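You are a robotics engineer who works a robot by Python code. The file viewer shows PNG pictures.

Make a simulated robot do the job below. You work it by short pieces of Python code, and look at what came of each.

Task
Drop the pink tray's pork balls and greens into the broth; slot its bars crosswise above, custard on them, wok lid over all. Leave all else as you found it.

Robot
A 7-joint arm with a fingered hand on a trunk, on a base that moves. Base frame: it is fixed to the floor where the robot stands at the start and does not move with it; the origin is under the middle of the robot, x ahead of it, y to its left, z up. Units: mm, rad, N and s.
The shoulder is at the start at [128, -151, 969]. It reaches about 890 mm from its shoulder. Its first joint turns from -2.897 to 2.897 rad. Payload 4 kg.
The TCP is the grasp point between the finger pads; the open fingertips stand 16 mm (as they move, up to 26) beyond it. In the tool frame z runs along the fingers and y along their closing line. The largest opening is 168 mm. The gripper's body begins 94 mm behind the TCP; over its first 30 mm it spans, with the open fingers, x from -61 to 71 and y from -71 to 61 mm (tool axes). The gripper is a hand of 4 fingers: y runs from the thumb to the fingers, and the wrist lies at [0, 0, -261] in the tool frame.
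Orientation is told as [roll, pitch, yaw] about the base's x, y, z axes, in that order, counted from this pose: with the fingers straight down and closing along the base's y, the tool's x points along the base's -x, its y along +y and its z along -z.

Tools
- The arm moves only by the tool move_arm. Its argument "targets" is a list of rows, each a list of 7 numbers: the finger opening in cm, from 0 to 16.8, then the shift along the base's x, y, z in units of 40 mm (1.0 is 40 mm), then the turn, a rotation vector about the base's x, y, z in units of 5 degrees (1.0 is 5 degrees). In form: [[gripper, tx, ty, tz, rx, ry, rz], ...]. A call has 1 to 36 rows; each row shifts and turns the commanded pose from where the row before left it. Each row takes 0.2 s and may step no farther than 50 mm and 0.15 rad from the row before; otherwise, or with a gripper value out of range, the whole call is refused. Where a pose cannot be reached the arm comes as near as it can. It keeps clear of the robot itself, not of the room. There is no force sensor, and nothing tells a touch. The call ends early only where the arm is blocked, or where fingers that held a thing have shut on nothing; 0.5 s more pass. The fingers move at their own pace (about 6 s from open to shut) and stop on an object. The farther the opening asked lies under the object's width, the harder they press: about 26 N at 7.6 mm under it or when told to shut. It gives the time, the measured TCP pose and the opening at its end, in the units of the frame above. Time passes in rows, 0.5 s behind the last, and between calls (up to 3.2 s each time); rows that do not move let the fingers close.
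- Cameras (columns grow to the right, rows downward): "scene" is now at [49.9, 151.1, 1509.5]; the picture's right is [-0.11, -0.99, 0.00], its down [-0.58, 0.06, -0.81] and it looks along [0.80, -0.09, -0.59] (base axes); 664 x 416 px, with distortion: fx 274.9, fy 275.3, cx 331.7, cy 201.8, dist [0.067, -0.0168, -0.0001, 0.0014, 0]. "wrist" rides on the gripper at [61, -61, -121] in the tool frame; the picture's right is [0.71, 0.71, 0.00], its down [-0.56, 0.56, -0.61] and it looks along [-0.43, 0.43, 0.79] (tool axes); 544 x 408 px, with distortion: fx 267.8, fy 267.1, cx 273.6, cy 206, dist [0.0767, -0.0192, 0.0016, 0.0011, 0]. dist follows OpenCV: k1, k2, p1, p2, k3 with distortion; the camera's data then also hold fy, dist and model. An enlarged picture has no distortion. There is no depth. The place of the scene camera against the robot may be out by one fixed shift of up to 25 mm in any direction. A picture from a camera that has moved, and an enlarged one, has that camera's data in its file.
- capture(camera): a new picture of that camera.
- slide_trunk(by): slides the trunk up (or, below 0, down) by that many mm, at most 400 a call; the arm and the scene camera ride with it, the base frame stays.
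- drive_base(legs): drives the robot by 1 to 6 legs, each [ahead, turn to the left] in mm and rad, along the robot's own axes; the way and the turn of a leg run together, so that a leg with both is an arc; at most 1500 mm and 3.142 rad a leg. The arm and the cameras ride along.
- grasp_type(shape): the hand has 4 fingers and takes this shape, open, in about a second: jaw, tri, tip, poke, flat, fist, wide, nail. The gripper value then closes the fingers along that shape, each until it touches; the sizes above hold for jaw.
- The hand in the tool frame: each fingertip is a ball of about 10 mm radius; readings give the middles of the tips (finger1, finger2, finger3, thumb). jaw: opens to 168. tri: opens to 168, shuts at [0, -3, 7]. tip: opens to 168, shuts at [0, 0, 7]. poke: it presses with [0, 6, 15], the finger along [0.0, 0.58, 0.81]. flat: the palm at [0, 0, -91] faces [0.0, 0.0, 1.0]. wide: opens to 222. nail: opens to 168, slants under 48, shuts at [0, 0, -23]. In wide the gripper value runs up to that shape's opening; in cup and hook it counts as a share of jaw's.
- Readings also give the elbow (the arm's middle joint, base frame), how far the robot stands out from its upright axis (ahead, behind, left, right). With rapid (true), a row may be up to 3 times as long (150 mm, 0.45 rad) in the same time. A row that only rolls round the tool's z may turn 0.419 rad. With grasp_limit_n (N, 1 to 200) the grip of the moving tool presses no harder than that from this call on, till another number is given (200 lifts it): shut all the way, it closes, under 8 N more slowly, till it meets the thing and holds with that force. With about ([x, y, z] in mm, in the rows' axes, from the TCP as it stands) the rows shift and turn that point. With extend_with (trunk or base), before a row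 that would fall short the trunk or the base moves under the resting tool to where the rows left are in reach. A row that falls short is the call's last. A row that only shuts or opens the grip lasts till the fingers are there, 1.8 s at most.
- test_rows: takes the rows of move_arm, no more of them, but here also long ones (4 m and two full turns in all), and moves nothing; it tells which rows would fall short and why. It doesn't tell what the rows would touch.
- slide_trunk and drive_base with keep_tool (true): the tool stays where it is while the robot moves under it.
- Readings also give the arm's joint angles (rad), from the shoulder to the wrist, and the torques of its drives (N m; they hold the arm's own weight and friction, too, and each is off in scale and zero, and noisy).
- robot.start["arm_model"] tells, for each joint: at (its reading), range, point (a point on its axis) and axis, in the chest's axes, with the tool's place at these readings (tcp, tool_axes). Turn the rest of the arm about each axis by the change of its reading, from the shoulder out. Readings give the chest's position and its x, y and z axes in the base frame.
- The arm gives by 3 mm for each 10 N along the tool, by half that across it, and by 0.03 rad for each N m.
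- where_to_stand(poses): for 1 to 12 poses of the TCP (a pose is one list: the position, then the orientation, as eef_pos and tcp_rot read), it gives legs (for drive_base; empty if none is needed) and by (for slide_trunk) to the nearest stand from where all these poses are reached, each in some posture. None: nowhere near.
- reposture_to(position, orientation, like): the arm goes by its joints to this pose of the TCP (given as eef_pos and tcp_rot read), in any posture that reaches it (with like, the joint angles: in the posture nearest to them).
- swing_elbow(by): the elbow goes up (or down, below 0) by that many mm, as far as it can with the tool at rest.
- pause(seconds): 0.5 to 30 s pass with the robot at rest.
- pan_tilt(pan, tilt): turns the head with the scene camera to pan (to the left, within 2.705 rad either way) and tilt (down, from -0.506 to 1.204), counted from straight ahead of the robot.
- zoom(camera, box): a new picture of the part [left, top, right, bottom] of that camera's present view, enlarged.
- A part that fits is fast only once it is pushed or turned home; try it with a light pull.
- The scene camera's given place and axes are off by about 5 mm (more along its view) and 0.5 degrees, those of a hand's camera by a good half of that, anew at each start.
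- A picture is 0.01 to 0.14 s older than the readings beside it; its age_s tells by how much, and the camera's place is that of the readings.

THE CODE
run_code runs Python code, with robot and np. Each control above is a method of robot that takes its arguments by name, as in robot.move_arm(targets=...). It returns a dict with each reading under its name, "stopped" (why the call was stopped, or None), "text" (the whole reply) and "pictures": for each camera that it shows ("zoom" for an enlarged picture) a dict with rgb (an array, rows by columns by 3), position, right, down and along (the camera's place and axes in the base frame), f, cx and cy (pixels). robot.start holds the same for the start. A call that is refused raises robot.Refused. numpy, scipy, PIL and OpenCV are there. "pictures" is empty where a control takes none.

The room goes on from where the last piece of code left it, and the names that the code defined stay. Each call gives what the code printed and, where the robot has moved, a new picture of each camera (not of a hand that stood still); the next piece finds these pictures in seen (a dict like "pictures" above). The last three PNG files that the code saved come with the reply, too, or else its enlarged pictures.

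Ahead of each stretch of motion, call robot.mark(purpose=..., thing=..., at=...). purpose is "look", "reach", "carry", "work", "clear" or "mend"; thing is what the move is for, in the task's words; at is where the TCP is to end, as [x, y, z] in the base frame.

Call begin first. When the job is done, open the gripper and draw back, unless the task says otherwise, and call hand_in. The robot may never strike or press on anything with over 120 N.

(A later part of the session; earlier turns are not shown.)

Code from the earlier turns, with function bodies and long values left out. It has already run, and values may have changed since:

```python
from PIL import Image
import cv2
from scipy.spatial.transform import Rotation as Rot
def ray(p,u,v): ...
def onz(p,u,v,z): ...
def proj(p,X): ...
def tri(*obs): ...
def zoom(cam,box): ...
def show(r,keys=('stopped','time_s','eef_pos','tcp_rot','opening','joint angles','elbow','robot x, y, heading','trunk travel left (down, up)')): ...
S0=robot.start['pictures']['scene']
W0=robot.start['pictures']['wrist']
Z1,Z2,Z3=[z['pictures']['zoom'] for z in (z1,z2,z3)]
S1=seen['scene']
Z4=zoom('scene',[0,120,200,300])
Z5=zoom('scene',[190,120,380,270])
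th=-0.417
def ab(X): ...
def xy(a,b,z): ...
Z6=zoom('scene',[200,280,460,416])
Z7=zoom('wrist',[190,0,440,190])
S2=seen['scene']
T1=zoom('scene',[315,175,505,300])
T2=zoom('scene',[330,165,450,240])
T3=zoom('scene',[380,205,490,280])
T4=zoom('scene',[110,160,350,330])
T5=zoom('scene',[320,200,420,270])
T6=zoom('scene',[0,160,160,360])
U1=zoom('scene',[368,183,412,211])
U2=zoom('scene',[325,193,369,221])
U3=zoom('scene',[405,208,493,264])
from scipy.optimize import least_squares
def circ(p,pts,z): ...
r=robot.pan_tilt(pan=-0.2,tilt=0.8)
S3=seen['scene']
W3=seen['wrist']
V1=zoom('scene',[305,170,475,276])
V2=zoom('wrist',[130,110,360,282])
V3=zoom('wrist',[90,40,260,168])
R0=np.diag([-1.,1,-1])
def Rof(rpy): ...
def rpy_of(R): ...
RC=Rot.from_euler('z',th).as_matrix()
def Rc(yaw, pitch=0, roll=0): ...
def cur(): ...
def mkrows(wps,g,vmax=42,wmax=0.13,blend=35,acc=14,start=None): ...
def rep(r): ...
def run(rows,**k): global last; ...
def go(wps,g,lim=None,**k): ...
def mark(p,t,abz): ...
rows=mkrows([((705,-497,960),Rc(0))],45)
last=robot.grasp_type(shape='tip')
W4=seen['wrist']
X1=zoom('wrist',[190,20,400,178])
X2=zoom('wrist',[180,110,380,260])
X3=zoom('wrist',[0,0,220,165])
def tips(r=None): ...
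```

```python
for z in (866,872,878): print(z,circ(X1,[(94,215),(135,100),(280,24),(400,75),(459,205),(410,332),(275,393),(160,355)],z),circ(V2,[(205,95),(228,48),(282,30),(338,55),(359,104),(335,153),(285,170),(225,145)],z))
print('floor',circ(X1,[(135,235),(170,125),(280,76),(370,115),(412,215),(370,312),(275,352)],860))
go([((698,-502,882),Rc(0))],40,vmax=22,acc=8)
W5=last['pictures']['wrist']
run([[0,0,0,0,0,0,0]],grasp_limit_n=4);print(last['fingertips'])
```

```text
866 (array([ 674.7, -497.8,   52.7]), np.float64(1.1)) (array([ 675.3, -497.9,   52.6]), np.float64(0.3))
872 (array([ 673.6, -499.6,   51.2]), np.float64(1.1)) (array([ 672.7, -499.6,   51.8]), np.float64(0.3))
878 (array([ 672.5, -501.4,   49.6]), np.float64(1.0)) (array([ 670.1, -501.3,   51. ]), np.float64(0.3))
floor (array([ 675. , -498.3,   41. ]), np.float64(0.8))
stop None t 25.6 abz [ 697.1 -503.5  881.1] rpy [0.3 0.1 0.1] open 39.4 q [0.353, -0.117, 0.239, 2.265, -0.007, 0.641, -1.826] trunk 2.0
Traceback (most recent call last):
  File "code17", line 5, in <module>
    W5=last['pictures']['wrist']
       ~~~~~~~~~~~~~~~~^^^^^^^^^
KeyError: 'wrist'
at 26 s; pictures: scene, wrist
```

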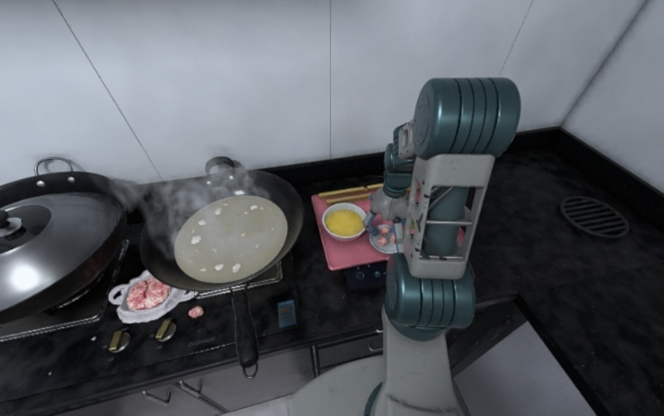

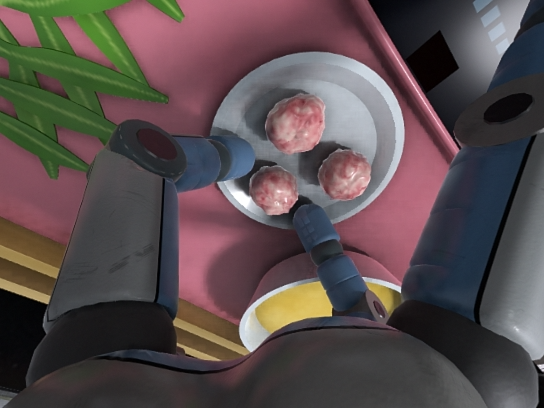

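```python
W5=seen['wrist'];W5r=last
print(proj(W5,(tips()[1]+tips()[3])/2))
for n,o in [('A',((W4,273,136),(V2,259,130),(W5,274,190))),('B',((W4,324.5,123),(V2,314,116),(W5,345,175))),('C',((W4,288.5,82),(V2,269,76),(W5,296,124)))]:
    X,e=tri(*o);print(n,e,ab(X))
CMD=[xy(697.1,-503,881),Rc(0)]
def cur(): return CMD[0].copy(),CMD[1].copy()
def resync():
    CMD[0]=np.array(last['eef_pos'],float);CMD[1]=Rof(last['tcp_rot'])
def run(rows,**k):
    global last
    for i in range(0,len(rows),36):
        last=robot.move_arm(targets=rows[i:i+36],**k)
        for w in rows[i:i+36]:
            CMD[0]=CMD[0]+np.array(w[1:4])*40;CMD[1]=Rot.from_rotvec(np.radians(np.array(w[4:7])*5)).as_matrix()@CMD[1]
        rep(last);print('   err',ab(np.array(last['eef_pos'])-CMD[0]))
        if last['stopped']:
            print(last['text']);resync();raise RuntimeError('stopped')
    return last
def grip(g,lim=None,n=1):
    r=run([[g/10,0,0,0,0,0,0]]*n,**({} if lim is None else {'grasp_limit_n':lim}));print('   tips',r['fingertips']);return r
def cap(c): return robot.capture(camera=c)['pictures'][c]
grip(0,4)
```

```text
[[266.28390633 186.53014467]]
A [0.9, 0.4, 1.3] [ 695.3 -500.4  876.8]
B [1.2, 0.3, 1.2] [ 660.8 -481.3  879.1]
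C [1.1, 0.6, 1.3] [ 660.9 -520.   876.1]
stop None t 27.0 abz [ 697.1 -503.5  880.7] rpy [0.3 0.1 0.1] open 23.6 q [0.351, -0.117, 0.239, 2.267, -0.007, 0.639, -1.826] trunk 2.0
   err [-0.  -0.5 -0.3]
   tips [[116.2, -0.7, -6.1], [-0.3, 21.5, 6.6], [-116.0, -0.3, -6.2], [0.0, -21.8, 7.2]]
at 27 s; pictures: scene, wrist
```

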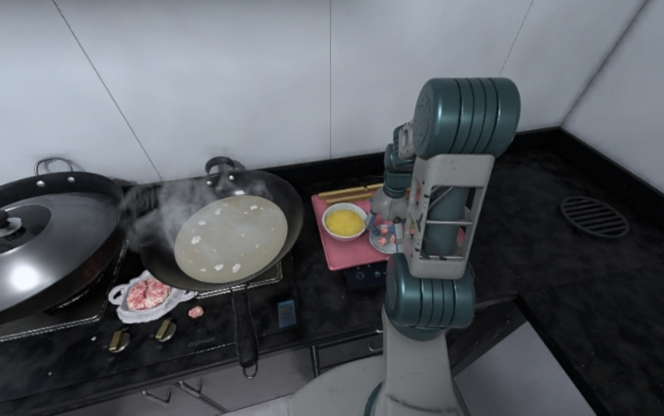

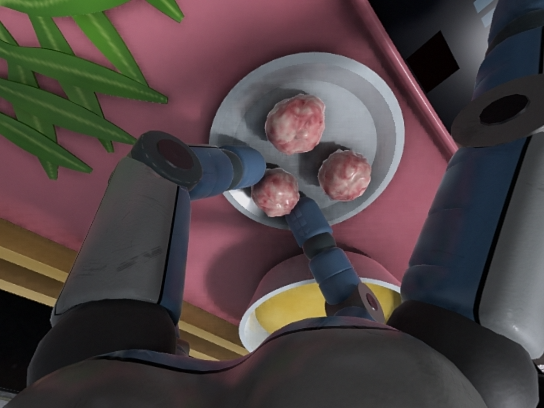

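```python
mark('carry','pork ball',(775,-40,935))
go([((699,-500,950),None)],0,vmax=28,acc=9)
Y1=zoom('wrist',[200,125,360,245])
print(robot.test_rows(targets=mkrows([((715,-440,1030),None),((775,-90,1030),None),((775,-55,985),None)],0))['text'])
```

```text
stop None t 28.4 abz [ 697.3 -498.3  948.1] rpy [ 0.3 -0.   0.1] open 22.4 q [0.347, -0.124, 0.059, 2.201, -0.007, 0.885, -1.812] trunk 2.0
   err [-1.7  1.7 -1.9]
every row is in reach
fingertips at the last pose, as now bent (base frame): [[588.0, -320.0, 985.0], [695.0, -343.0, 977.0], [784.0, -407.0, 985.0], [677.0, -382.0, 978.0]]
at 28 s; pictures: scene, wrist, 043_zoom.png
```

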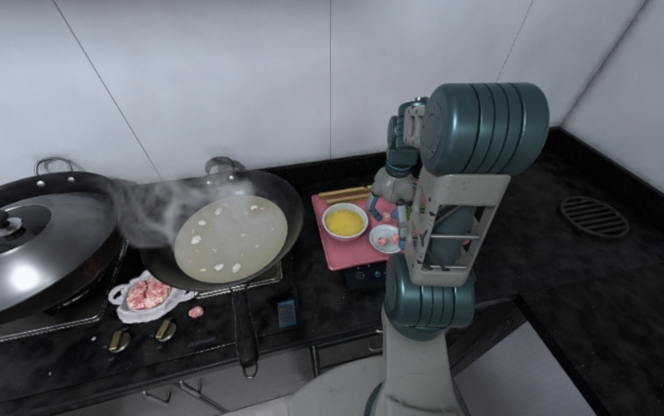

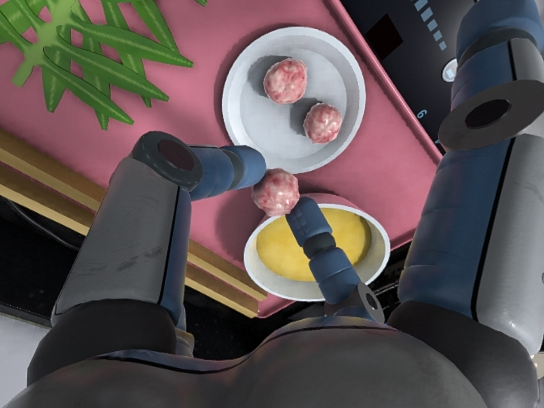

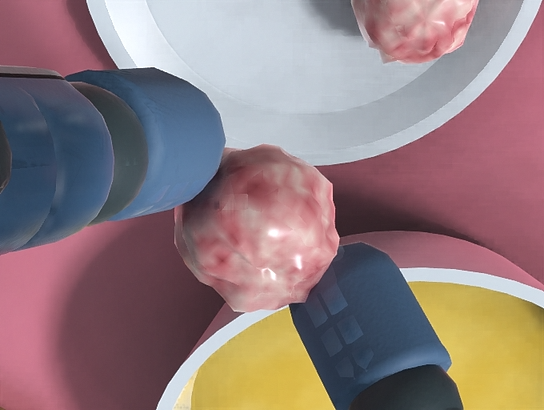

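```python
W6=seen['wrist']
go([((712,-445,1020),None),((768,-110,1020),None),((774,-50,980),None)],0,vmax=36,acc=10)
Y2=zoom('scene',[130,130,370,380])
```

```text
stop None t 32.3 abz [773.  -50.3 979.3] rpy [0.3 0.1 0.1] open 22.1 q [-0.398, -0.239, 0.529, 1.419, -0.014, 1.192, -0.944] trunk 2.0
   err [-1.  -0.3 -0.7]
at 32 s; pictures: scene, wrist, 047_zoom.png
```

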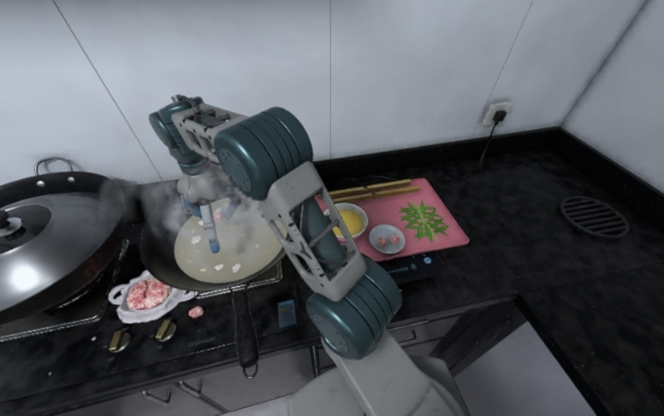

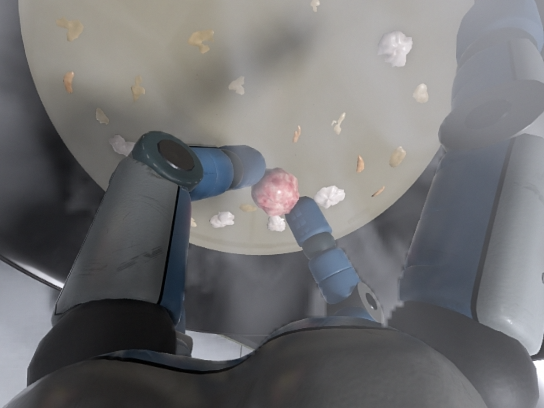

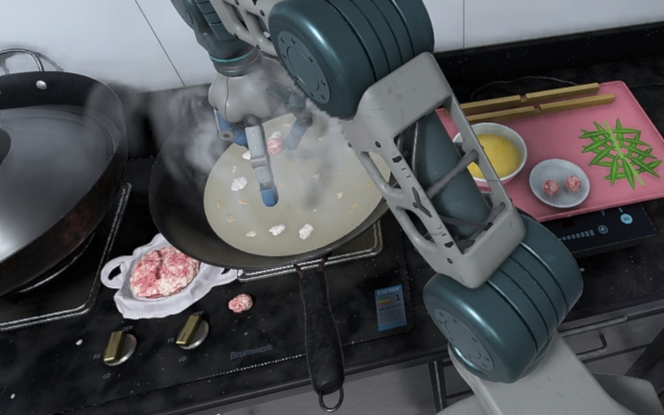

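```python
W7=seen['wrist']
for z in (890,895,900,905): print(z,circ(W7,[(20,5),(27,65),(52,128),(100,186),(200,247),(260,255),(350,229),(400,197),(438,152)],z))
for n,o in [('foam1',((T4,256,233),(W7,395,48))),('foam2',((T4,270,184),(W7,330,196))),('foam4',((T4,405,143),(W7,222,219)))]:
    X,e=tri(*o);print(n,e,ab(X),ab(onz(*o[0],907)),ab(onz(*o[1],900)))
```

```text
890 (array([778.9, -63.8, 155.3]), np.float64(4.2))
895 (array([777.2, -64.9, 151.6]), np.float64(4.1))
900 (array([775.6, -66. , 147.9]), np.float64(4.0))
905 (array([774. , -67.1, 144.2]), np.float64(3.9))
foam1 [35.8, 35.8] [ 693.8  -42.9 1023.7] [781.7  42.8 907. ] [675.8 -34.3 900. ]
foam2 [18.5, 18.5] [755.8 -18.1 997.7] [844.1  33.7 907. ] [775.9  30.1 900. ]
foam4 [1.3, 1.3] [ 608.8 -165.5 1226.8] [ 872.4 -117.5  907. ] [868.1 -23.  900. ]
at 32 s; pictures: none, as the robot has not moved
```

```python
go([((777,-45,924),None)],0,vmax=25,acc=9)
W8=cap('wrist')
mark('clear','pork ball',(777,-45,924))
grip(40)
W9=cap('wrist')
Image.fromarray(np.hstack([W8['rgb'],W9['rgb']])).save('a.png')
mark('reach','second pork ball',(661,-483,884))
go([((770,-65,1020),None),((680,-440,1020),Rc(-65)),((662,-483,935),None)],40,vmax=42,acc=12)
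```

```text
stop None t 33.7 abz [775.9 -44.  922.3] rpy [0.3 0.1 0.1] open 22.1 q [-0.396, -0.246, 0.63, 1.459, -0.01, 1.051, -0.942] trunk 2.0
   err [-1.1  1.  -1.7]
stop None t 34.9 abz [776.  -44.1 922.8] rpy [0.3 0.1 0.1] open 39.2 q [-0.396, -0.246, 0.63, 1.459, -0.01, 1.051, -0.942] trunk 2.0
   err [-1.   0.9 -1.2]
   tips [[122.5, 0.1, -10.3], [0.1, 30.2, 7.8], [-122.2, 0.3, -11.2], [-0.2, -28.4, 7.0]]
stop None t 39.7 abz [ 661.7 -483.9  933.1] rpy [  0.1   0.  -64.8] open 38.9 q [0.182, 0.119, -0.044, 2.381, -0.002, 0.803, -0.763] trunk 2.0
   err [-0.3 -0.9 -1.9]
at 40 s; pictures: scene, wrist, a.png
```

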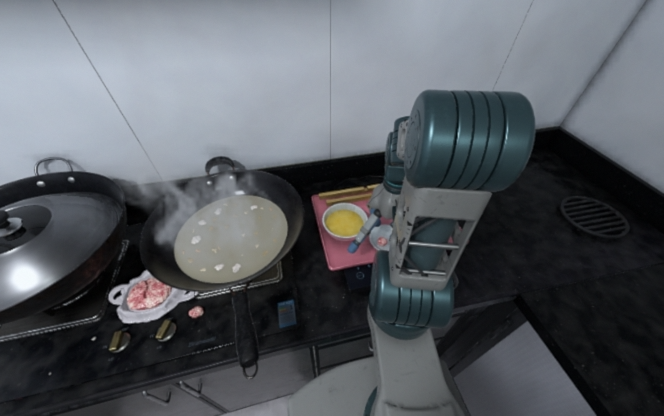

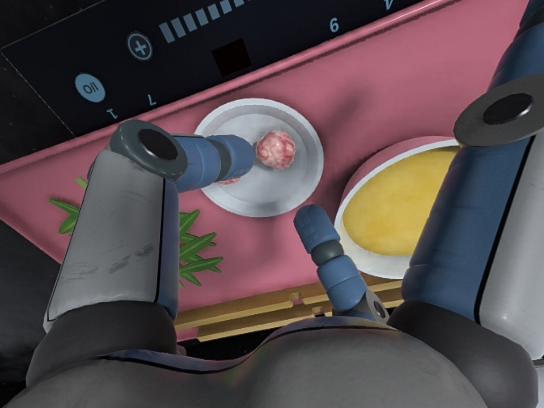

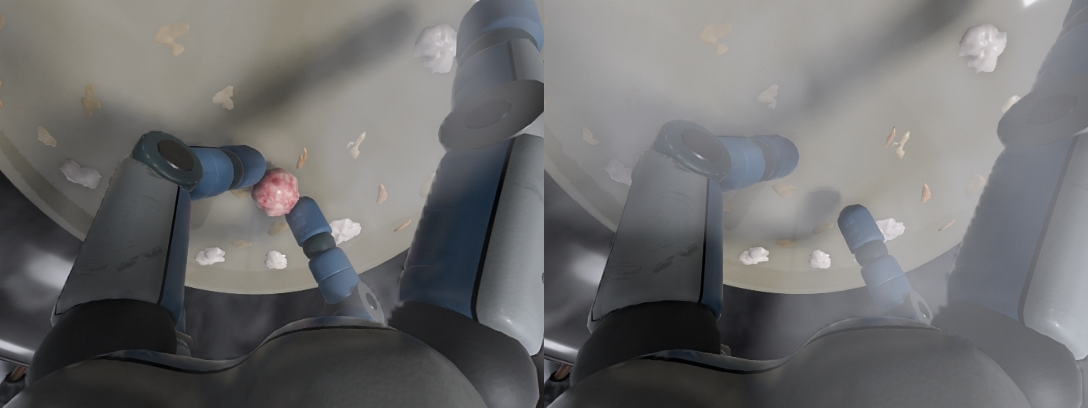

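```python
W10=seen['wrist']
Y3=zoom('wrist',[160,80,400,260]);Y4=zoom('wrist',[160,220,360,370]);Y5=zoom('wrist',[40,10,280,190])
print(ab(onz(W10,275,150,877)),ab(onz(W5,345,175,877)),ab(onz(W6,322,123,877)))
```

```text
[ 662.9 -480.7  877. ] [ 660.1 -479.6  877. ] [ 660.9 -481.2  877. ]
at 40 s; pictures: 055_zoom.png, 056_zoom.png, 057_zoom.png
```

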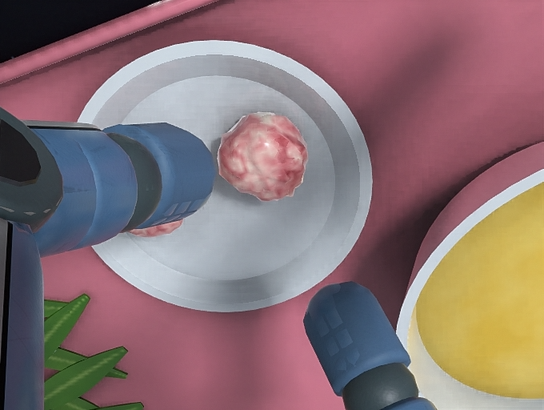

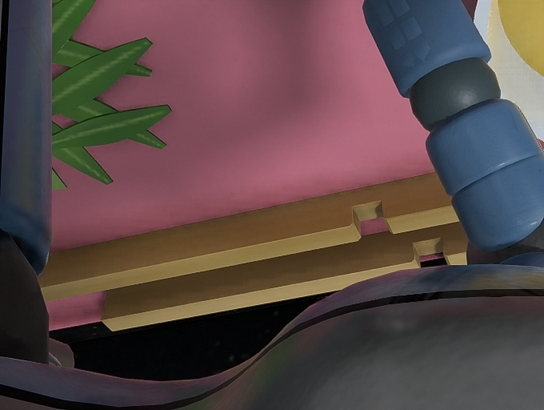

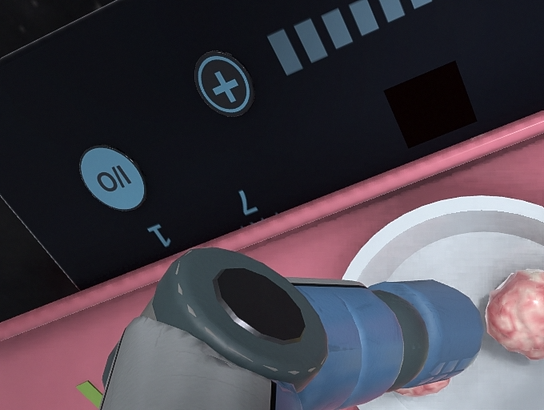

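```python
go([((663,-481,883.5),None)],40,vmax=22,acc=8)
W11=cap('wrist')
grip(0,4)
W12=cap('wrist')
Image.fromarray(np.hstack([W11['rgb'],W12['rgb']])).save('a.png')
```

```text
stop None t 41.1 abz [ 663.8 -480.3  882.4] rpy [  0.1  -0.1 -64.8] open 39.3 q [0.176, 0.113, 0.119, 2.428, 0.0, 0.592, -0.752] trunk 2.0
   err [ 0.8  0.7 -1.1]
stop None t 42.5 abz [ 663.6 -480.4  882.6] rpy [  0.1  -0.1 -64.8] open 20.9 q [0.176, 0.113, 0.117, 2.429, 0.0, 0.592, -0.752] trunk 2.0
   err [ 0.6  0.6 -0.9]
   tips [[116.4, 0.3, -5.9], [0.2, 21.0, 6.8], [-116.2, 0.3, -5.4], [0.7, -19.6, 7.1]]
at 42 s; pictures: scene, wrist, a.png
```

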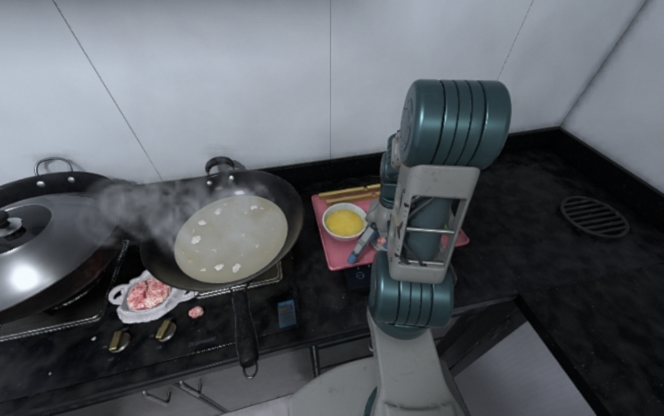

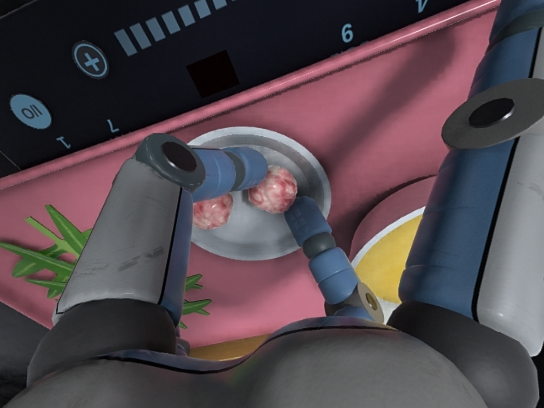

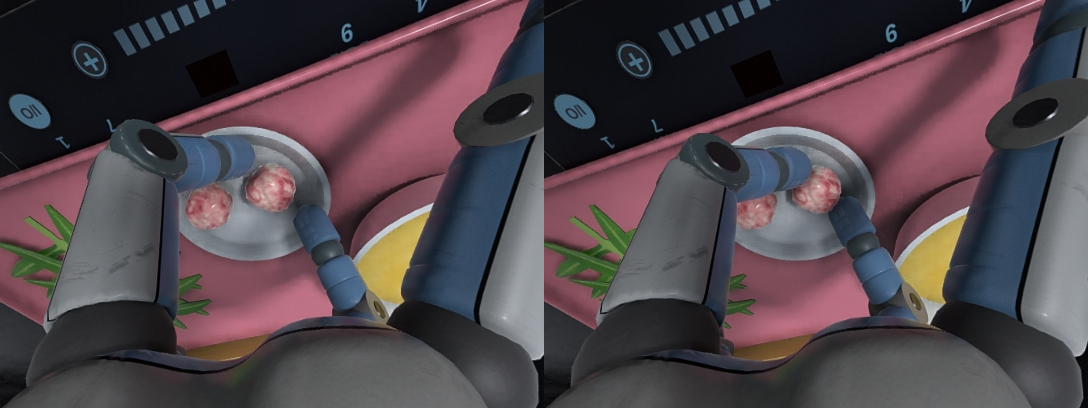

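```python
mark('carry','second pork ball',(765,-75,924))
go([((664,-480,950),None),((680,-445,1020),None),((760,-95,1020),None),((765,-75,924),None)],0,vmax=36,acc=10)
W13=cap('wrist')
mark('clear','second pork ball',(765,-75,924))
grip(40)
W14=cap('wrist')
Image.fromarray(np.hstack([W13['rgb'],W14['rgb']])).save('a.png')
mark('reach','third pork ball',(663,-521,884))
go([((760,-85,1020),None),((680,-470,1020),Rc(-115)),((663,-521,935),None)],40,vmax=42,acc=12)
```

```text
stop stopped in row 5: the held thing left the tool; the commanded pose is now the measured one t 44.0 abz [ 675.6 -454.   997.7] rpy [  0.   -0.2 -64.9] open 0.2 q [0.115, 0.098, -0.161, 2.246, 0.002, 1.052, -0.677] trunk 2.0
   err [ -89.4 -379.    73.7]
time_s: 44.0
eef_pos: [433.8, -688.7, 997.7]
tcp_rot: [0.0, -0.003, -1.55]
opening: 0.2
shape: tip
fingertips: [[124.0, 0.0, -12.6], [-0.1, 9.2, 6.9], [-124.1, -0.7, -13.8], [-0.1, -8.3, 7.0]]
joint angles: [0.115, 0.098, -0.161, 2.246, 0.002, 1.052, -0.677]
joint torques: [0.35, 0.09, -6.24, -6.63, -0.1, 0.19, 0.06]
elbow: [220.1, -523.3, 1367.9]
joints allow a turn about the tool's z of: [4.014, -2.618]
trunk travel left (down, up): [-588.0, 2.0]
robot x, y, heading: [29.9, -412.7, -0.438]
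stands out: [551.0, 263.0, 267.0, 267.0]
chest position: [30.3, -413.6, 1104.3]
chest axes: [[0.9045, -0.4266, -0.0002], [0.4266, 0.9045, 0.0002], [0.0001, -0.0003, 1.0]]
head pan, tilt: [-0.201, 0.801]
stopped in row 5: the held thing left the tool; the commanded pose is now the measured one
Traceback (most recent call last):
  File "code25", line 3, in <module>
    go([((664,-480,950),None),((680,-445,1020),None),((760,-95,1020),None),((765,-75,924),None)],0,vmax=36,acc=10)
    ~~^^^^^^^^^^^^^^^^^^^^^^^^^^^^^^^^^^^^^^^^^^^^^^^^^^^^^^^^^^^^^^^^^^^^^^^^^^^^^^^^^^^^^^^^^^^^^^^^^^^^^^^^^^^^
  File "code14", line 47, in go
    return run(mkrows(wps,g,**k),**({} if lim is None else {'grasp_limit_n':lim}))
  File "code18", line 18, in run
    print(last['text']);resync();raise RuntimeError('stopped')
                                 ^^^^^^^^^^^^^^^^^^^^^^^^^^^^^
RuntimeError: stopped
at 44 s; pictures: scene, wrist
```

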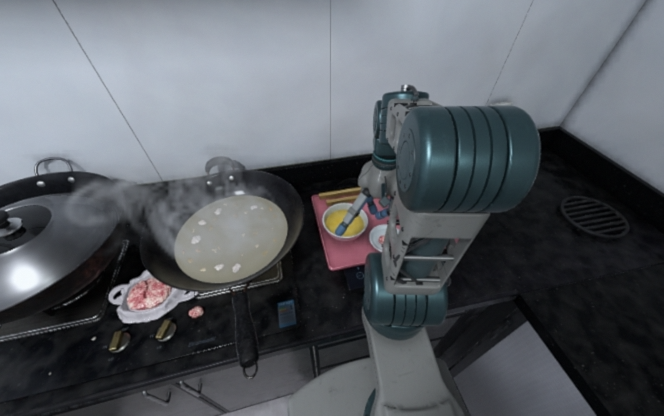

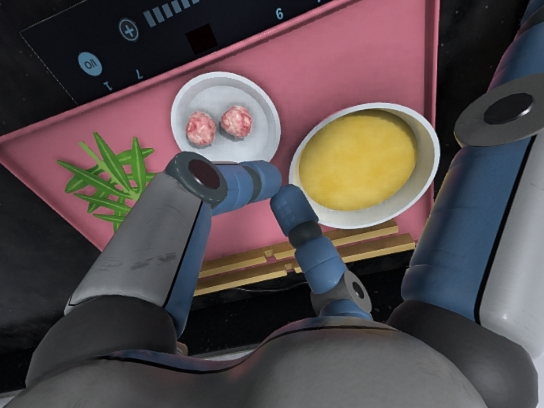

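```python
W15=seen['wrist'];r15=last
A1=zoom('wrist',[210,140,340,238]);A2=zoom('wrist',[70,0,300,172]);A3=zoom('scene',[315,180,425,249])
print(proj(A1,tips()),A1['f']);print(proj(A3,tips()))
```

```text
[[1381.29497149 -576.4751476 ]
 [ 296.71319774  253.49580085]
 [-260.51549178  702.52050114]
 [ 206.98502254  179.9199004 ]] 1119.8
[[174.02203023 343.60941421]
 [375.16628828 217.60052835]
 [587.92211858  76.28736089]
 [403.29783818 241.53226129]]
at 44 s; pictures: 065_zoom.png, 066_zoom.png, 067_zoom.png
```

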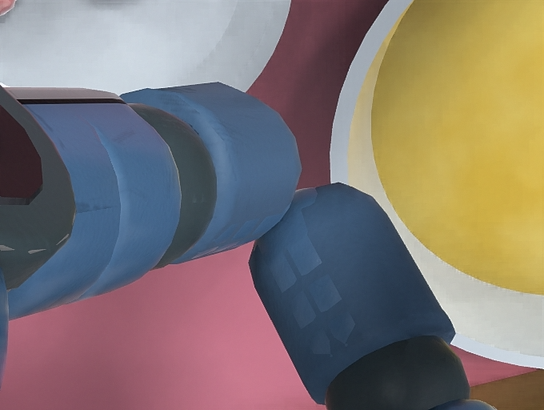

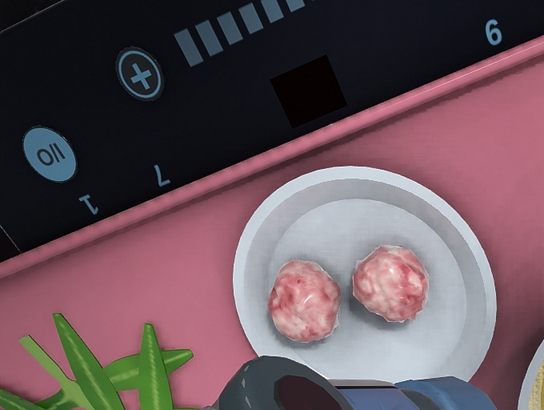

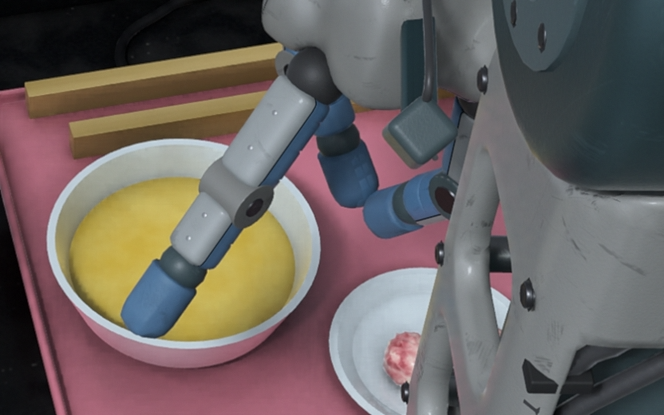

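```python
HEAD={}
for p in (S0,Z1,Z2,Z3,S1,Z4,Z5,Z6): p['hd']=0.0
for p in (S2,T1,T2,T3,T4,T5,T6,U1,U2,U3): p['hd']=-1.872
for p in (S3,V1,Y2,A3): p['hd']=-0.4405
HD=-0.4405
CAL=np.zeros(15)
def fix(p,c=None):
    c=CAL if c is None else c
    q=dict(p);M=np.array([p['right'],p['down'],p['along']],float).T
    M=Rot.from_matrix(M).as_matrix()
    if p['rgb'].shape[1]==544:
        q['position']=np.array(p['position'])+M@c[0:3];M=M@Rot.from_rotvec(np.radians(c[3:6])).as_matrix()
    else:
        q['position']=np.array(p['position'])+M@c[6:9]+Rot.from_euler('z',p.get('hd',HD)).apply(c[12:15]);M=M@Rot.from_rotvec(np.radians(c[9:12])).as_matrix()
    q['right'],q['down'],q['along']=M.T
    return q
OBS={
'sq':[(V2,369,33),(Y5,431,106),(A2,310,93),(T1,352,363),(V1,343,362.5),(W4,384,40),(W11,212,76)],
'plus':[(Y5,225,86),(A2,140,76),(T1,428,379),(V1,425,376),(W11,91,60),(W3,272,87)],
'io':[(Y5,114,178),(A2,50,154),(T1,478,356),(V1,480,352),(V3,488,79),(W11,29,110)],
'C':[(T3,241,292),(V1,356,271),(V2,269,76),(X1,256,157),(W5,296,124),(W11,208,207)],
'B':[(T3,164,304),(V1,306,279),(V2,314,116),(X1,351,264),(W5,345,175),(Y3,262,156),(W11,270,188)],
'A':[(T3,175,237),(V1,315,240),(V2,259,130),(X1,217,297),(W5,274,190)],
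'leaf3':[(U3,180,269),(V3,361,303),(X3,480,158),(Y4,151,41),(V1,394,229)],
'leaf4':[(U3,141,202),(V3,324,348),(X3,418,242),(Y4,170,108),(V1,377,198)],
'lowstem':[(U3,446,378),(V3,295,77),(A2,23,339),(V1,520,275),(T3,494,297)],
'leaf1':[(U3,398,398),(V3,343,107),(A2,57,314),(V1,499,284)],
'leaf2':[(U3,294,375),(V3,385,194),(A2,148,324),(V1,446,275)],
'lowleaf':[(U3,249,338),(V3,380,235),(A2,192,353),(V1,427,259)],
'notch':[(U1,372,336),(V2,115,239),(Y4,368,210)],
'nearTL':[(U2,239,260),(A3,68,123),(V1,85,119)],
'nearFL':[(U2,251,303),(A3,72,139),(V1,87,129)],
'nearBL':[(U2,249,355),(A3,74,159),(V1,89,141)],
'farTL':[(U2,118,144),(A3,24,82),(V1,56,93)],
'rivet1':[(Z2,251,98),(T4,289,76)],'rivet2':[(Z2,307,102),(T4,346,62)],
'lriv':[(Z3,314,57),(T6,101,67),(Z4,250,103)],'lriv2':[(Z3,357,63),(T6,165,58),(Z4,307,91)],
'stray':[(Z2,190,367),(T6,439,369),(Z5,252,341),(W0,174,154),(Y2,240,303)],
}
KNOWN=[(A1,322,252,tips(r15)[1],5),(A1,222,163,tips(r15)[3],5),(A3,147,312,tips(r15)[0],3),(A3,353,184,tips(r15)[1],3),(A3,385,215,tips(r15)[3],3)]
def bundle():
    global CAL,PT
    names=list(OBS);x0=np.r_[CAL,np.concatenate([tri(*[(fix(p),u,v) for p,u,v in OBS[n]])[0] for n in names])]
    sig=np.array([3,3,5,.3,.3,.3,4,4,7,.5,.5,.5,12,12,12])
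    def f(x):
        R=[x[:15]/sig];F={}
        def g(p):
            if id(p) not in F:F[id(p)]=fix(p,x[:15])
            return F[id(p)]
        for i,n in enumerate(names):
            X=x[15+3*i:18+3*i]
            for p,u,v in OBS[n]:
                d=np.linalg.norm(X-p['position']);s=np.hypot(1.0,p['f']*np.hypot(0.5/d,0.001))
                R.append((proj(g(p),X)[0]-[u,v])/s)
        for p,u,v,X,s in KNOWN:R.append((proj(g(p),X)[0]-[u,v])/s)
        return np.concatenate(R)
    s=least_squares(f,x0,loss='soft_l1');CAL=s.x[:15]
    sd=np.sqrt(np.diag(np.linalg.inv(s.jac.T@s.jac)))
    print('rms',np.sqrt((s.fun**2).mean()),np.abs(s.fun).max());print(CAL.round(2));print(sd[:15].round(2))
    PT={n:s.x[15+3*i:18+3*i] for i,n in enumerate(names)}
    for i,n in enumerate(names):print(n,ab(PT[n]),sd[15+3*i:18+3*i].round(1))
np.set_printoptions(suppress=True,linewidth=160)
bundle()
```

```text
rms 3.9004515348057844 36.326094318780996
[ -1.39   0.88  -0.54   0.11   0.03  -0.24   6.49   2.58   4.74  -0.1    0.32   0.25   0.09  -0.25 -12.34]
[0.62 0.73 1.45 0.1  0.1  0.19 2.72 4.09 4.68 0.23 0.19 0.11 0.4  0.47 6.43]
sq [ 601.7 -490.1  856.9] [0.6 0.6 1.9]
plus [ 577.5 -541.8  857.8] [0.7 0.9 1.9]
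io [ 586.4 -588.7  857.3] [0.7 0.9 1.6]
C [ 662.4 -521.2  876.4] [0.8 0.7 1.7]
B [ 662.3 -481.7  877.8] [0.7 0.6 1.6]
A [ 696.9 -501.2  876.8] [0.9 0.6 1.8]
leaf3 [ 702.9 -570.5  864. ] [0.9 0.8 2.6]
leaf4 [ 735.2 -570.1  863.3] [1.1 0.8 2.4]
lowstem [ 640.8 -648.   860.1] [0.7 0.9 1.6]
leaf1 [ 636.7 -627.   859.7] [0.7 0.9 1.6]
leaf2 [ 652.8 -592.7  861.6] [0.7 0.9 1.7]
lowleaf [ 670.1 -583.6  861.5] [0.7 0.9 1.9]
notch [ 849.1 -522.4  872.7] [1.6 1.3 2.2]
nearTL [ 857.1 -358.4  881.2] [ 8.   6.  11.2]
nearFL [ 847.5 -358.5  878.7] [ 8.   6.1 11.4]
nearBL [ 844.  -358.3  866.6] [ 8.1  6.2 12. ]
farTL [ 890.1 -340.5  884.6] [ 9.1  6.3 11.7]
rivet1 [964.1  -4.7 935.2] [4.6 2.4 4.3]
rivet2 [972.9 -71.2 936.4] [4.7 2.7 4.5]
lriv [1004.   424.2  983.1] [5.  2.9 3.6]
lriv2 [1006.4  353.4  982.2] [5.  2.6 3.7]
stray [604.9  38.  818. ] [2.2 1.3 3.4]
at 44 s; pictures: none, as the robot has not moved
```

```python
CAL=np.zeros(21)
for p in (W0,Z7): p['hd']=0.0
def fix(p,c=None):
    c=CAL if c is None else c
    q=dict(p);M=np.array([p['right'],p['down'],p['along']],float).T
    M=Rot.from_matrix(M).as_matrix();hd=p.get('hd',HD)
    if p['rgb'].shape[1]==544:
        P=np.array(p['position'])+M@c[0:3];M=M@Rot.from_rotvec(np.radians(c[3:6])).as_matrix()
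    else:
        P=np.array(p['position'])+M@c[6:9]+Rot.from_euler('z',hd).apply(c[12:15]);M=M@Rot.from_rotvec(np.radians(c[9:12])).as_matrix()
    if hd in(0.0,-1.872):
        k=15 if hd==0.0 else 18
        P=P+[c[k],c[k+1],0];M=Rot.from_euler('z',c[k+2],degrees=True).as_matrix()@M
    q['position']=P;q['right'],q['down'],q['along']=M.T
    return q
def bundle(pr=True):
    global CAL,PT
    names=list(OBS);x0=np.r_[CAL,np.concatenate([tri(*[(fix(p),u,v) for p,u,v in OBS[n]])[0] for n in names])]
    sig=np.array([3,3,5,.3,.3,.3,4,4,7,.5,.5,.5,12,12,12,6,6,.4,4,4,.3]);N=21
    def f(x):
        R=[x[:N]/sig];F={}
        def g(p):
            if id(p) not in F:F[id(p)]=fix(p,x[:N])
            return F[id(p)]
        for i,n in enumerate(names):
            X=x[N+3*i:N+3+3*i]
            for p,u,v in OBS[n]:
                d=np.linalg.norm(X-p['position']);s=np.hypot(1.0,p['f']*np.hypot(0.5/d,0.001))
                R.append((proj(g(p),X)[0]-[u,v])/s)
        for p,u,v,X,s in KNOWN:R.append((proj(g(p),X)[0]-[u,v])/s)
        return np.concatenate(R)
    s=least_squares(f,x0,loss='soft_l1');CAL=s.x[:N]
    sd=np.sqrt(np.diag(np.linalg.inv(s.jac.T@s.jac)))
    print('rms',np.sqrt((s.fun**2).mean()),np.abs(s.fun).max());print(CAL.round(2));print(sd[:N].round(2))
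    lab=[(n,j) for n in names for j in range(len(OBS[n]))]+[('K',j) for j in range(len(KNOWN))]
    for l,e in zip(lab,s.fun[N:].reshape(-1,2)):
        if np.abs(e).max()>2.2:print('  out',l,e.round(1))
    PT={n:s.x[N+3*i:N+3+3*i] for i,n in enumerate(names)}
    if pr:
        for i,n in enumerate(names):print(n,ab(PT[n]),sd[N+3*i:N+3+3*i].round(1))
bundle()
```

```text
rms 3.833050605957073 36.170921491136156
[ -1.46   1.05  -0.76   0.13   0.07  -0.39   3.72   1.46   4.47   0.02   0.15   0.09  -4.22  -4.02 -13.06  -0.57   0.33  -0.16  -3.35  -6.98   0.04]
[0.62 0.76 1.53 0.1  0.1  0.25 3.95 3.94 4.28 0.24 0.23 0.19 3.14 3.82 6.56 3.   3.21 0.2  3.69 4.96 0.13]
  out ('sq', 5) [ 2.3 -1. ]
  out ('C', 4) [-2.6 -0. ]
  out ('B', 4) [-2.3  0.2]
  out ('leaf3', 3) [-24.3 -33.2]
  out ('leaf4', 3) [-10.5 -36.2]
  out ('notch', 1) [-0.2 -3. ]
  out ('K', 0) [-3.3 -0.6]
  out ('K', 1) [-0.9  2.4]
sq [ 601.6 -490.4  857. ] [0.7 0.7 2. ]
plus [ 577.5 -542.2  857.9] [0.8 1.  1.9]
io [ 586.6 -589.1  857.6] [0.8 0.9 1.7]
C [ 662.4 -521.3  876.7] [0.8 0.7 1.8]
B [ 662.2 -481.8  877.9] [0.7 0.6 1.7]
A [ 696.9 -501.2  876.9] [0.9 0.6 1.8]
leaf3 [ 703.1 -570.6  864.2] [0.9 0.8 2.5]
leaf4 [ 735.5 -570.1  863.5] [1.1 0.9 2.4]
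lowstem [ 641.1 -648.1  860.6] [0.8 1.  1.7]
leaf1 [ 637.  -627.2  860.2] [0.8 0.9 1.7]
leaf2 [ 653.  -592.9  862. ] [0.7 0.9 1.8]
lowleaf [ 670.2 -583.7  861.9] [0.8 0.9 1.9]
notch [ 849.6 -522.   872.6] [1.8 1.3 2.3]
nearTL [ 855.  -357.1  883.7] [ 8.3  6.2 11.4]
nearFL [ 845.5 -357.2  881.1] [ 8.3  6.3 11.7]
nearBL [ 842.  -357.1  869. ] [ 8.4  6.4 12.2]
farTL [ 887.7 -339.   887.2] [ 9.3  6.5 11.9]
rivet1 [956.3  -4.8 941.1] [6.7 3.3 5.2]
rivet2 [965.2 -70.9 942.3] [6.7 3.5 5.4]
lriv [991.5 418.7 990.6] [9.4 4.8 5.2]
lriv2 [995.  349.3 989.2] [8.8 4.4 5.1]
stray [600.4  36.1 823.5] [3.4 2.6 3.9]
at 44 s; pictures: none, as the robot has not moved
```

```python
OBS['leaf3'].pop(3);OBS['leaf4'][3]=(Y4,151,41)
bundle(False)
for p,r_ in [(W5,W5r),(W15,r15),(A1,r15),(W0,robot.start)]:
    R_=Rof(r_['tcp_rot']);print((R_.T@(p['position']-np.array(r_['eef_pos']))).round(1),(R_.T@p['along']).round(3),(R_.T@p['right']).round(3))
print(proj(W15,(tips()[1]+tips()[3])/2),proj(fix(W15),(tips()[1]+tips()[3])/2))
print('B now',ab(onz(fix(A2),391,284,877)),'C now',ab(onz(fix(A2),304,302,876.5)))
print('B grasp',ab(onz(fix(W12),272,189,877)),'A grasp',ab(onz(fix(W5),276,193,877)))
for z in (868,872,876): print('rim',z,circ(fix(X1),[(94,215),(135,100),(280,24),(400,75),(459,205),(410,332),(275,393),(160,355)],z),circ(fix(Y3),[(82,112),(130,62),(215,41),(320,75),(372,180),(325,275),(220,312),(120,280)],z))
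for z in (858,861,864,867): print('floor',z,circ(fix(X1),[(135,235),(170,125),(280,76),(370,115),(412,215),(370,312),(275,352)],z),circ(fix(Y3),[(140,102),(215,76),(295,103),(335,180),(300,250),(220,280),(140,254)],z))
im=[cv2.resize(p['rgb'][130:250,205:345],None,fx=4,fy=4,interpolation=cv2.INTER_CUBIC) for p in (W6,W12)]
Image.fromarray(np.hstack(im)).save('a.png')
```

```text
rms 0.7016650165604545 3.77416937708698
[ -1.12   1.03  -1.58   0.14   0.07  -0.35   3.68   1.51   4.88  -0.01   0.2    0.13  -4.61  -3.18 -12.13   0.04   0.92  -0.15  -4.11  -6.22   0.04]
[0.61 0.75 1.45 0.1  0.1  0.24 3.92 3.97 4.28 0.24 0.23 0.18 3.2  3.74 6.58 2.96 3.24 0.2  3.85 4.79 0.13]
  out ('C', 4) [-2.7  0. ]
  out ('B', 4) [-2.6  0.2]
  out ('notch', 1) [-0.  -2.6]
  out ('K', 0) [-3.8 -0.5]
  out ('K', 1) [-1.4  2.6]
[  63.6  -57.6 -120.9] [-0.435  0.436  0.788] [ 0.707  0.707 -0.002]
[  63.9  -61.7 -120.6] [-0.433  0.437  0.789] [ 0.708  0.706 -0.003]
[  63.9  -61.7 -120.6] [-0.433  0.437  0.789] [ 0.708  0.706 -0.003]
[  61.7  -59.5 -121.5] [-0.436  0.433  0.789] [0.706 0.708 0.002]
[[270.40596549 192.19106102]] [[272.14296787 191.23518415]]
B now [ 666.2 -485.5  877. ] C now [ 661.6 -520.3  876.5]
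B grasp [ 662.5 -481.2  877. ] A grasp [ 695.9 -497.8  877. ]
rim 868 (array([ 675. , -499.4,   52.6]), np.float64(1.1)) (array([ 676.2, -502.5,   53.4]), np.float64(0.9))
rim 872 (array([ 674.3, -500.6,   51.6]), np.float64(1.0)) (array([ 674.1, -501.5,   52.3]), np.float64(0.9))
rim 876 (array([ 673.6, -501.8,   50.6]), np.float64(1.0)) (array([ 672.1, -500.4,   51.2]), np.float64(0.9))
floor 858 (array([ 676.1, -498.8,   41.7]), np.float64(0.8)) (array([ 678.5, -504.2,   42.1]), np.float64(1.0))
floor 861 (array([ 675.5, -499.6,   41.2]), np.float64(0.8)) (array([ 677. , -503.4,   41.5]), np.float64(1.0))
floor 864 (array([ 675. , -500.5,   40.6]), np.float64(0.8)) (array([ 675.5, -502.7,   40.9]), np.float64(1.0))
floor 867 (array([ 674.5, -501.4,   40. ]), np.float64(0.8)) (array([ 674. , -501.9,   40.3]), np.float64(1.0))
at 44 s; pictures: a.png
```

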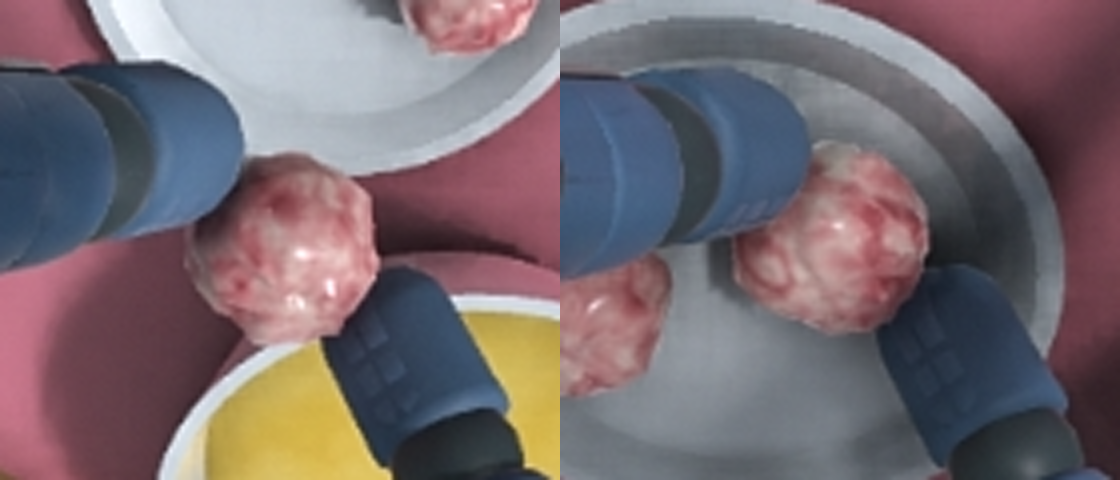

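```python
LOG=[]
def run(rows,**k):
    global last
    for i in range(0,len(rows),36):
        last=robot.move_arm(targets=rows[i:i+36],**k)
        for w in rows[i:i+36]:
            CMD[0]=CMD[0]+np.array(w[1:4])*40;CMD[1]=Rot.from_rotvec(np.radians(np.array(w[4:7])*5)).as_matrix()@CMD[1]
        rep(last);print('   err',ab(np.array(last['eef_pos'])-CMD[0]))
        if last['stopped']:
            resync();LOG.append(None);raise RuntimeError('stopped')
        LOG.append((cur(),last))
    return last
def tag(p): p['cmd']=cur();p['rd']=last;p['hd']=HD;return p
def cap(c): return tag(robot.capture(camera=c)['pictures'][c])
def zoom(cam,box): return tag(robot.zoom(camera=cam,box=box)['pictures']['zoom'])
def crops(ps,box=(205,130,345,250),k=4,name='a.png'):
    Image.fromarray(np.hstack([cv2.resize(p['rgb'][box[1]:box[3],box[0]:box[2]],None,fx=k,fy=k,interpolation=cv2.INTER_CUBIC) for p in ps])).save(name)
mark('mend','second pork ball',(666,-485.5,880))
go([((666,-485.5,945),None),((666,-485.5,905),None)],40,vmax=14,acc=8,lim=200)
W16=cap('wrist')
crops([W16])
```

```text
stop None t 46.3 abz [ 665.  -484.3  906.4] rpy [  0.1  -0.1 -64.9] open 38.7 q [0.19, 0.105, 0.045, 2.405, 0.0, 0.689, -0.757] trunk 2.0
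   err [-1.   1.2  1.4]
at 46 s; pictures: scene, wrist, a.png
```

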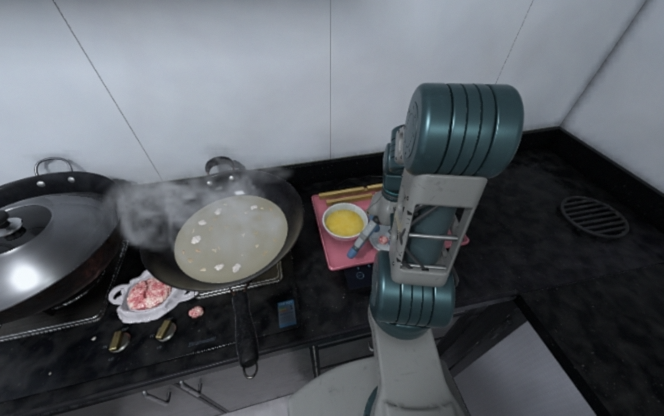

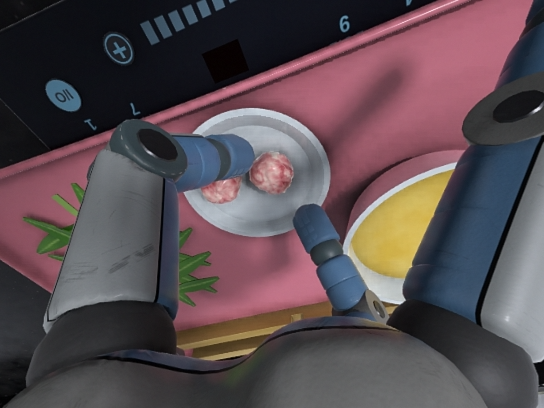

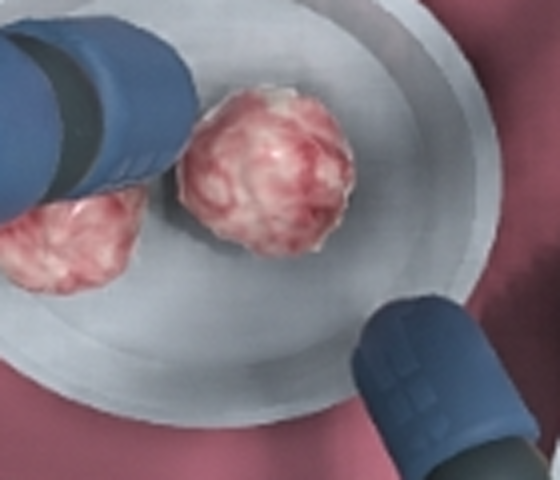

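```python
print(ab(onz(fix(W16),271.5,173,877)))
go([((666.5,-486,878.5),None)],40,vmax=14,acc=7)
W17=cap('wrist');print(last['fingertips'])
grip(0,4)
W18=cap('wrist')
crops([W17,W18])
```

```text
[ 666.6 -485.   877. ]
stop None t 47.2 abz [ 665.1 -485.   879.4] rpy [  0.   -0.1 -64.9] open 38.8 q [0.19, 0.103, 0.136, 2.419, 0.0, 0.585, -0.756] trunk 2.0
   err [-1.4  1.   0.9]
[[124.8, -0.3, -13.0], [-0.3, 29.3, 6.9], [-124.1, -0.7, -13.8], [-0.1, -29.1, 7.1]]
stop None t 48.6 abz [ 665.  -484.9  879.2] rpy [  0.   -0.1 -64.9] open 24.1 q [0.19, 0.103, 0.134, 2.421, 0.0, 0.583, -0.756] trunk 2.0
   err [-1.5  1.1  0.7]
   tips [[117.5, 0.1, -6.2], [0.1, 21.6, 7.1], [-117.2, -0.1, -6.9], [-0.6, -21.1, 6.6]]
at 49 s; pictures: scene, wrist, a.png
```

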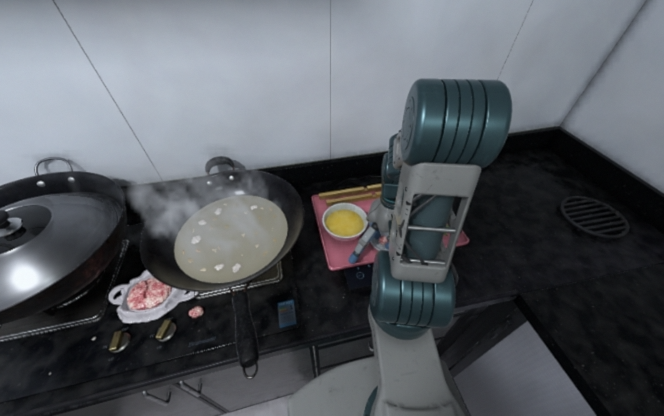

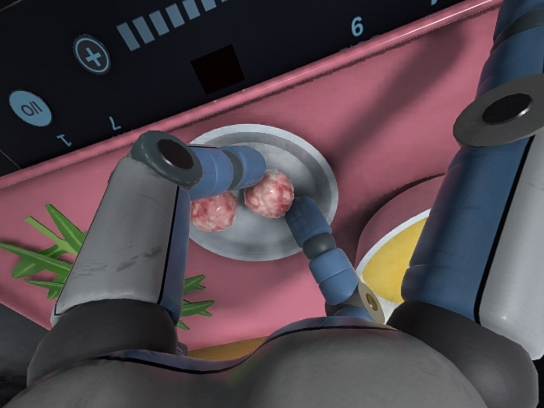

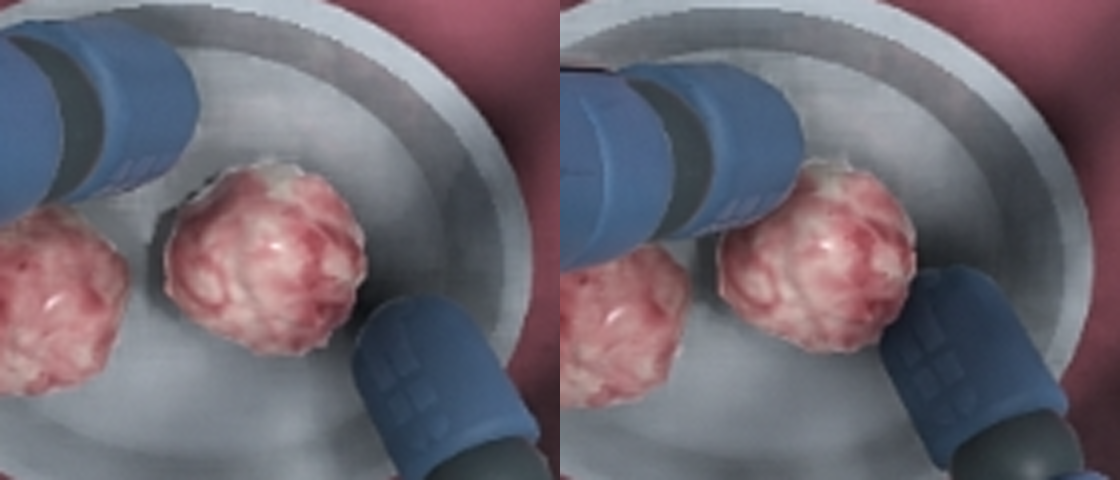

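```python
mark('carry','second pork ball',(765,-75,924))
go([((666.5,-485,915),None)],0,vmax=16,acc=7)
W19=cap('wrist')
assert last['opening']>21.7
go([((667,-482,950),None),((680,-445,1020),None),((760,-95,1020),None),((765,-75,923),None)],0,vmax=36,acc=10)
W13=cap('wrist')
mark('clear','second pork ball',(765,-75,924))
grip(40)
W14=cap('wrist')
crops([W19,W13,W14],k=3)
mark('reach','third pork ball',(663,-521,879))
go([((760,-85,1020),None),((680,-470,1020),Rc(-115)),((663,-522,915),None)],40,vmax=42,acc=12)
W20=cap('wrist')
```

```text
stop None t 49.9 abz [ 665.9 -485.1  915.3] rpy [  0.1  -0.1 -64.9] open 23.8 q [0.19, 0.101, 0.021, 2.389, 0.0, 0.728, -0.754] trunk 2.0
   err [-0.6 -0.1  0.3]
stop None t 54.2 abz [764.  -74.6 923.6] rpy [  0.   -0.1 -64.8] open 24.5 q [-0.497, -0.07, 0.522, 1.637, 0.003, 0.981, 0.103] trunk 2.0
   err [-1.   0.4  0.6]
stop None t 55.4 abz [764.  -74.8 923.9] rpy [  0.   -0.1 -64.9] open 40.1 q [-0.497, -0.07, 0.522, 1.639, 0.003, 0.979, 0.103] trunk 2.0
   err [-1.   0.2  0.9]
   tips [[122.1, -0.3, -11.0], [-0.6, 30.7, 6.5], [-122.9, 0.3, -10.4], [0.8, -31.0, 7.1]]
stop None t 60.3 abz [ 661.  -520.5  915.1] rpy [   0.1    0.1 -115. ] open 40.2 q [0.131, 0.332, 0.065, 2.335, 0.0, 0.74, -0.049] trunk 2.0
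   err [-2.   1.5  0.1]
at 60 s; pictures: scene, wrist, a.png
```

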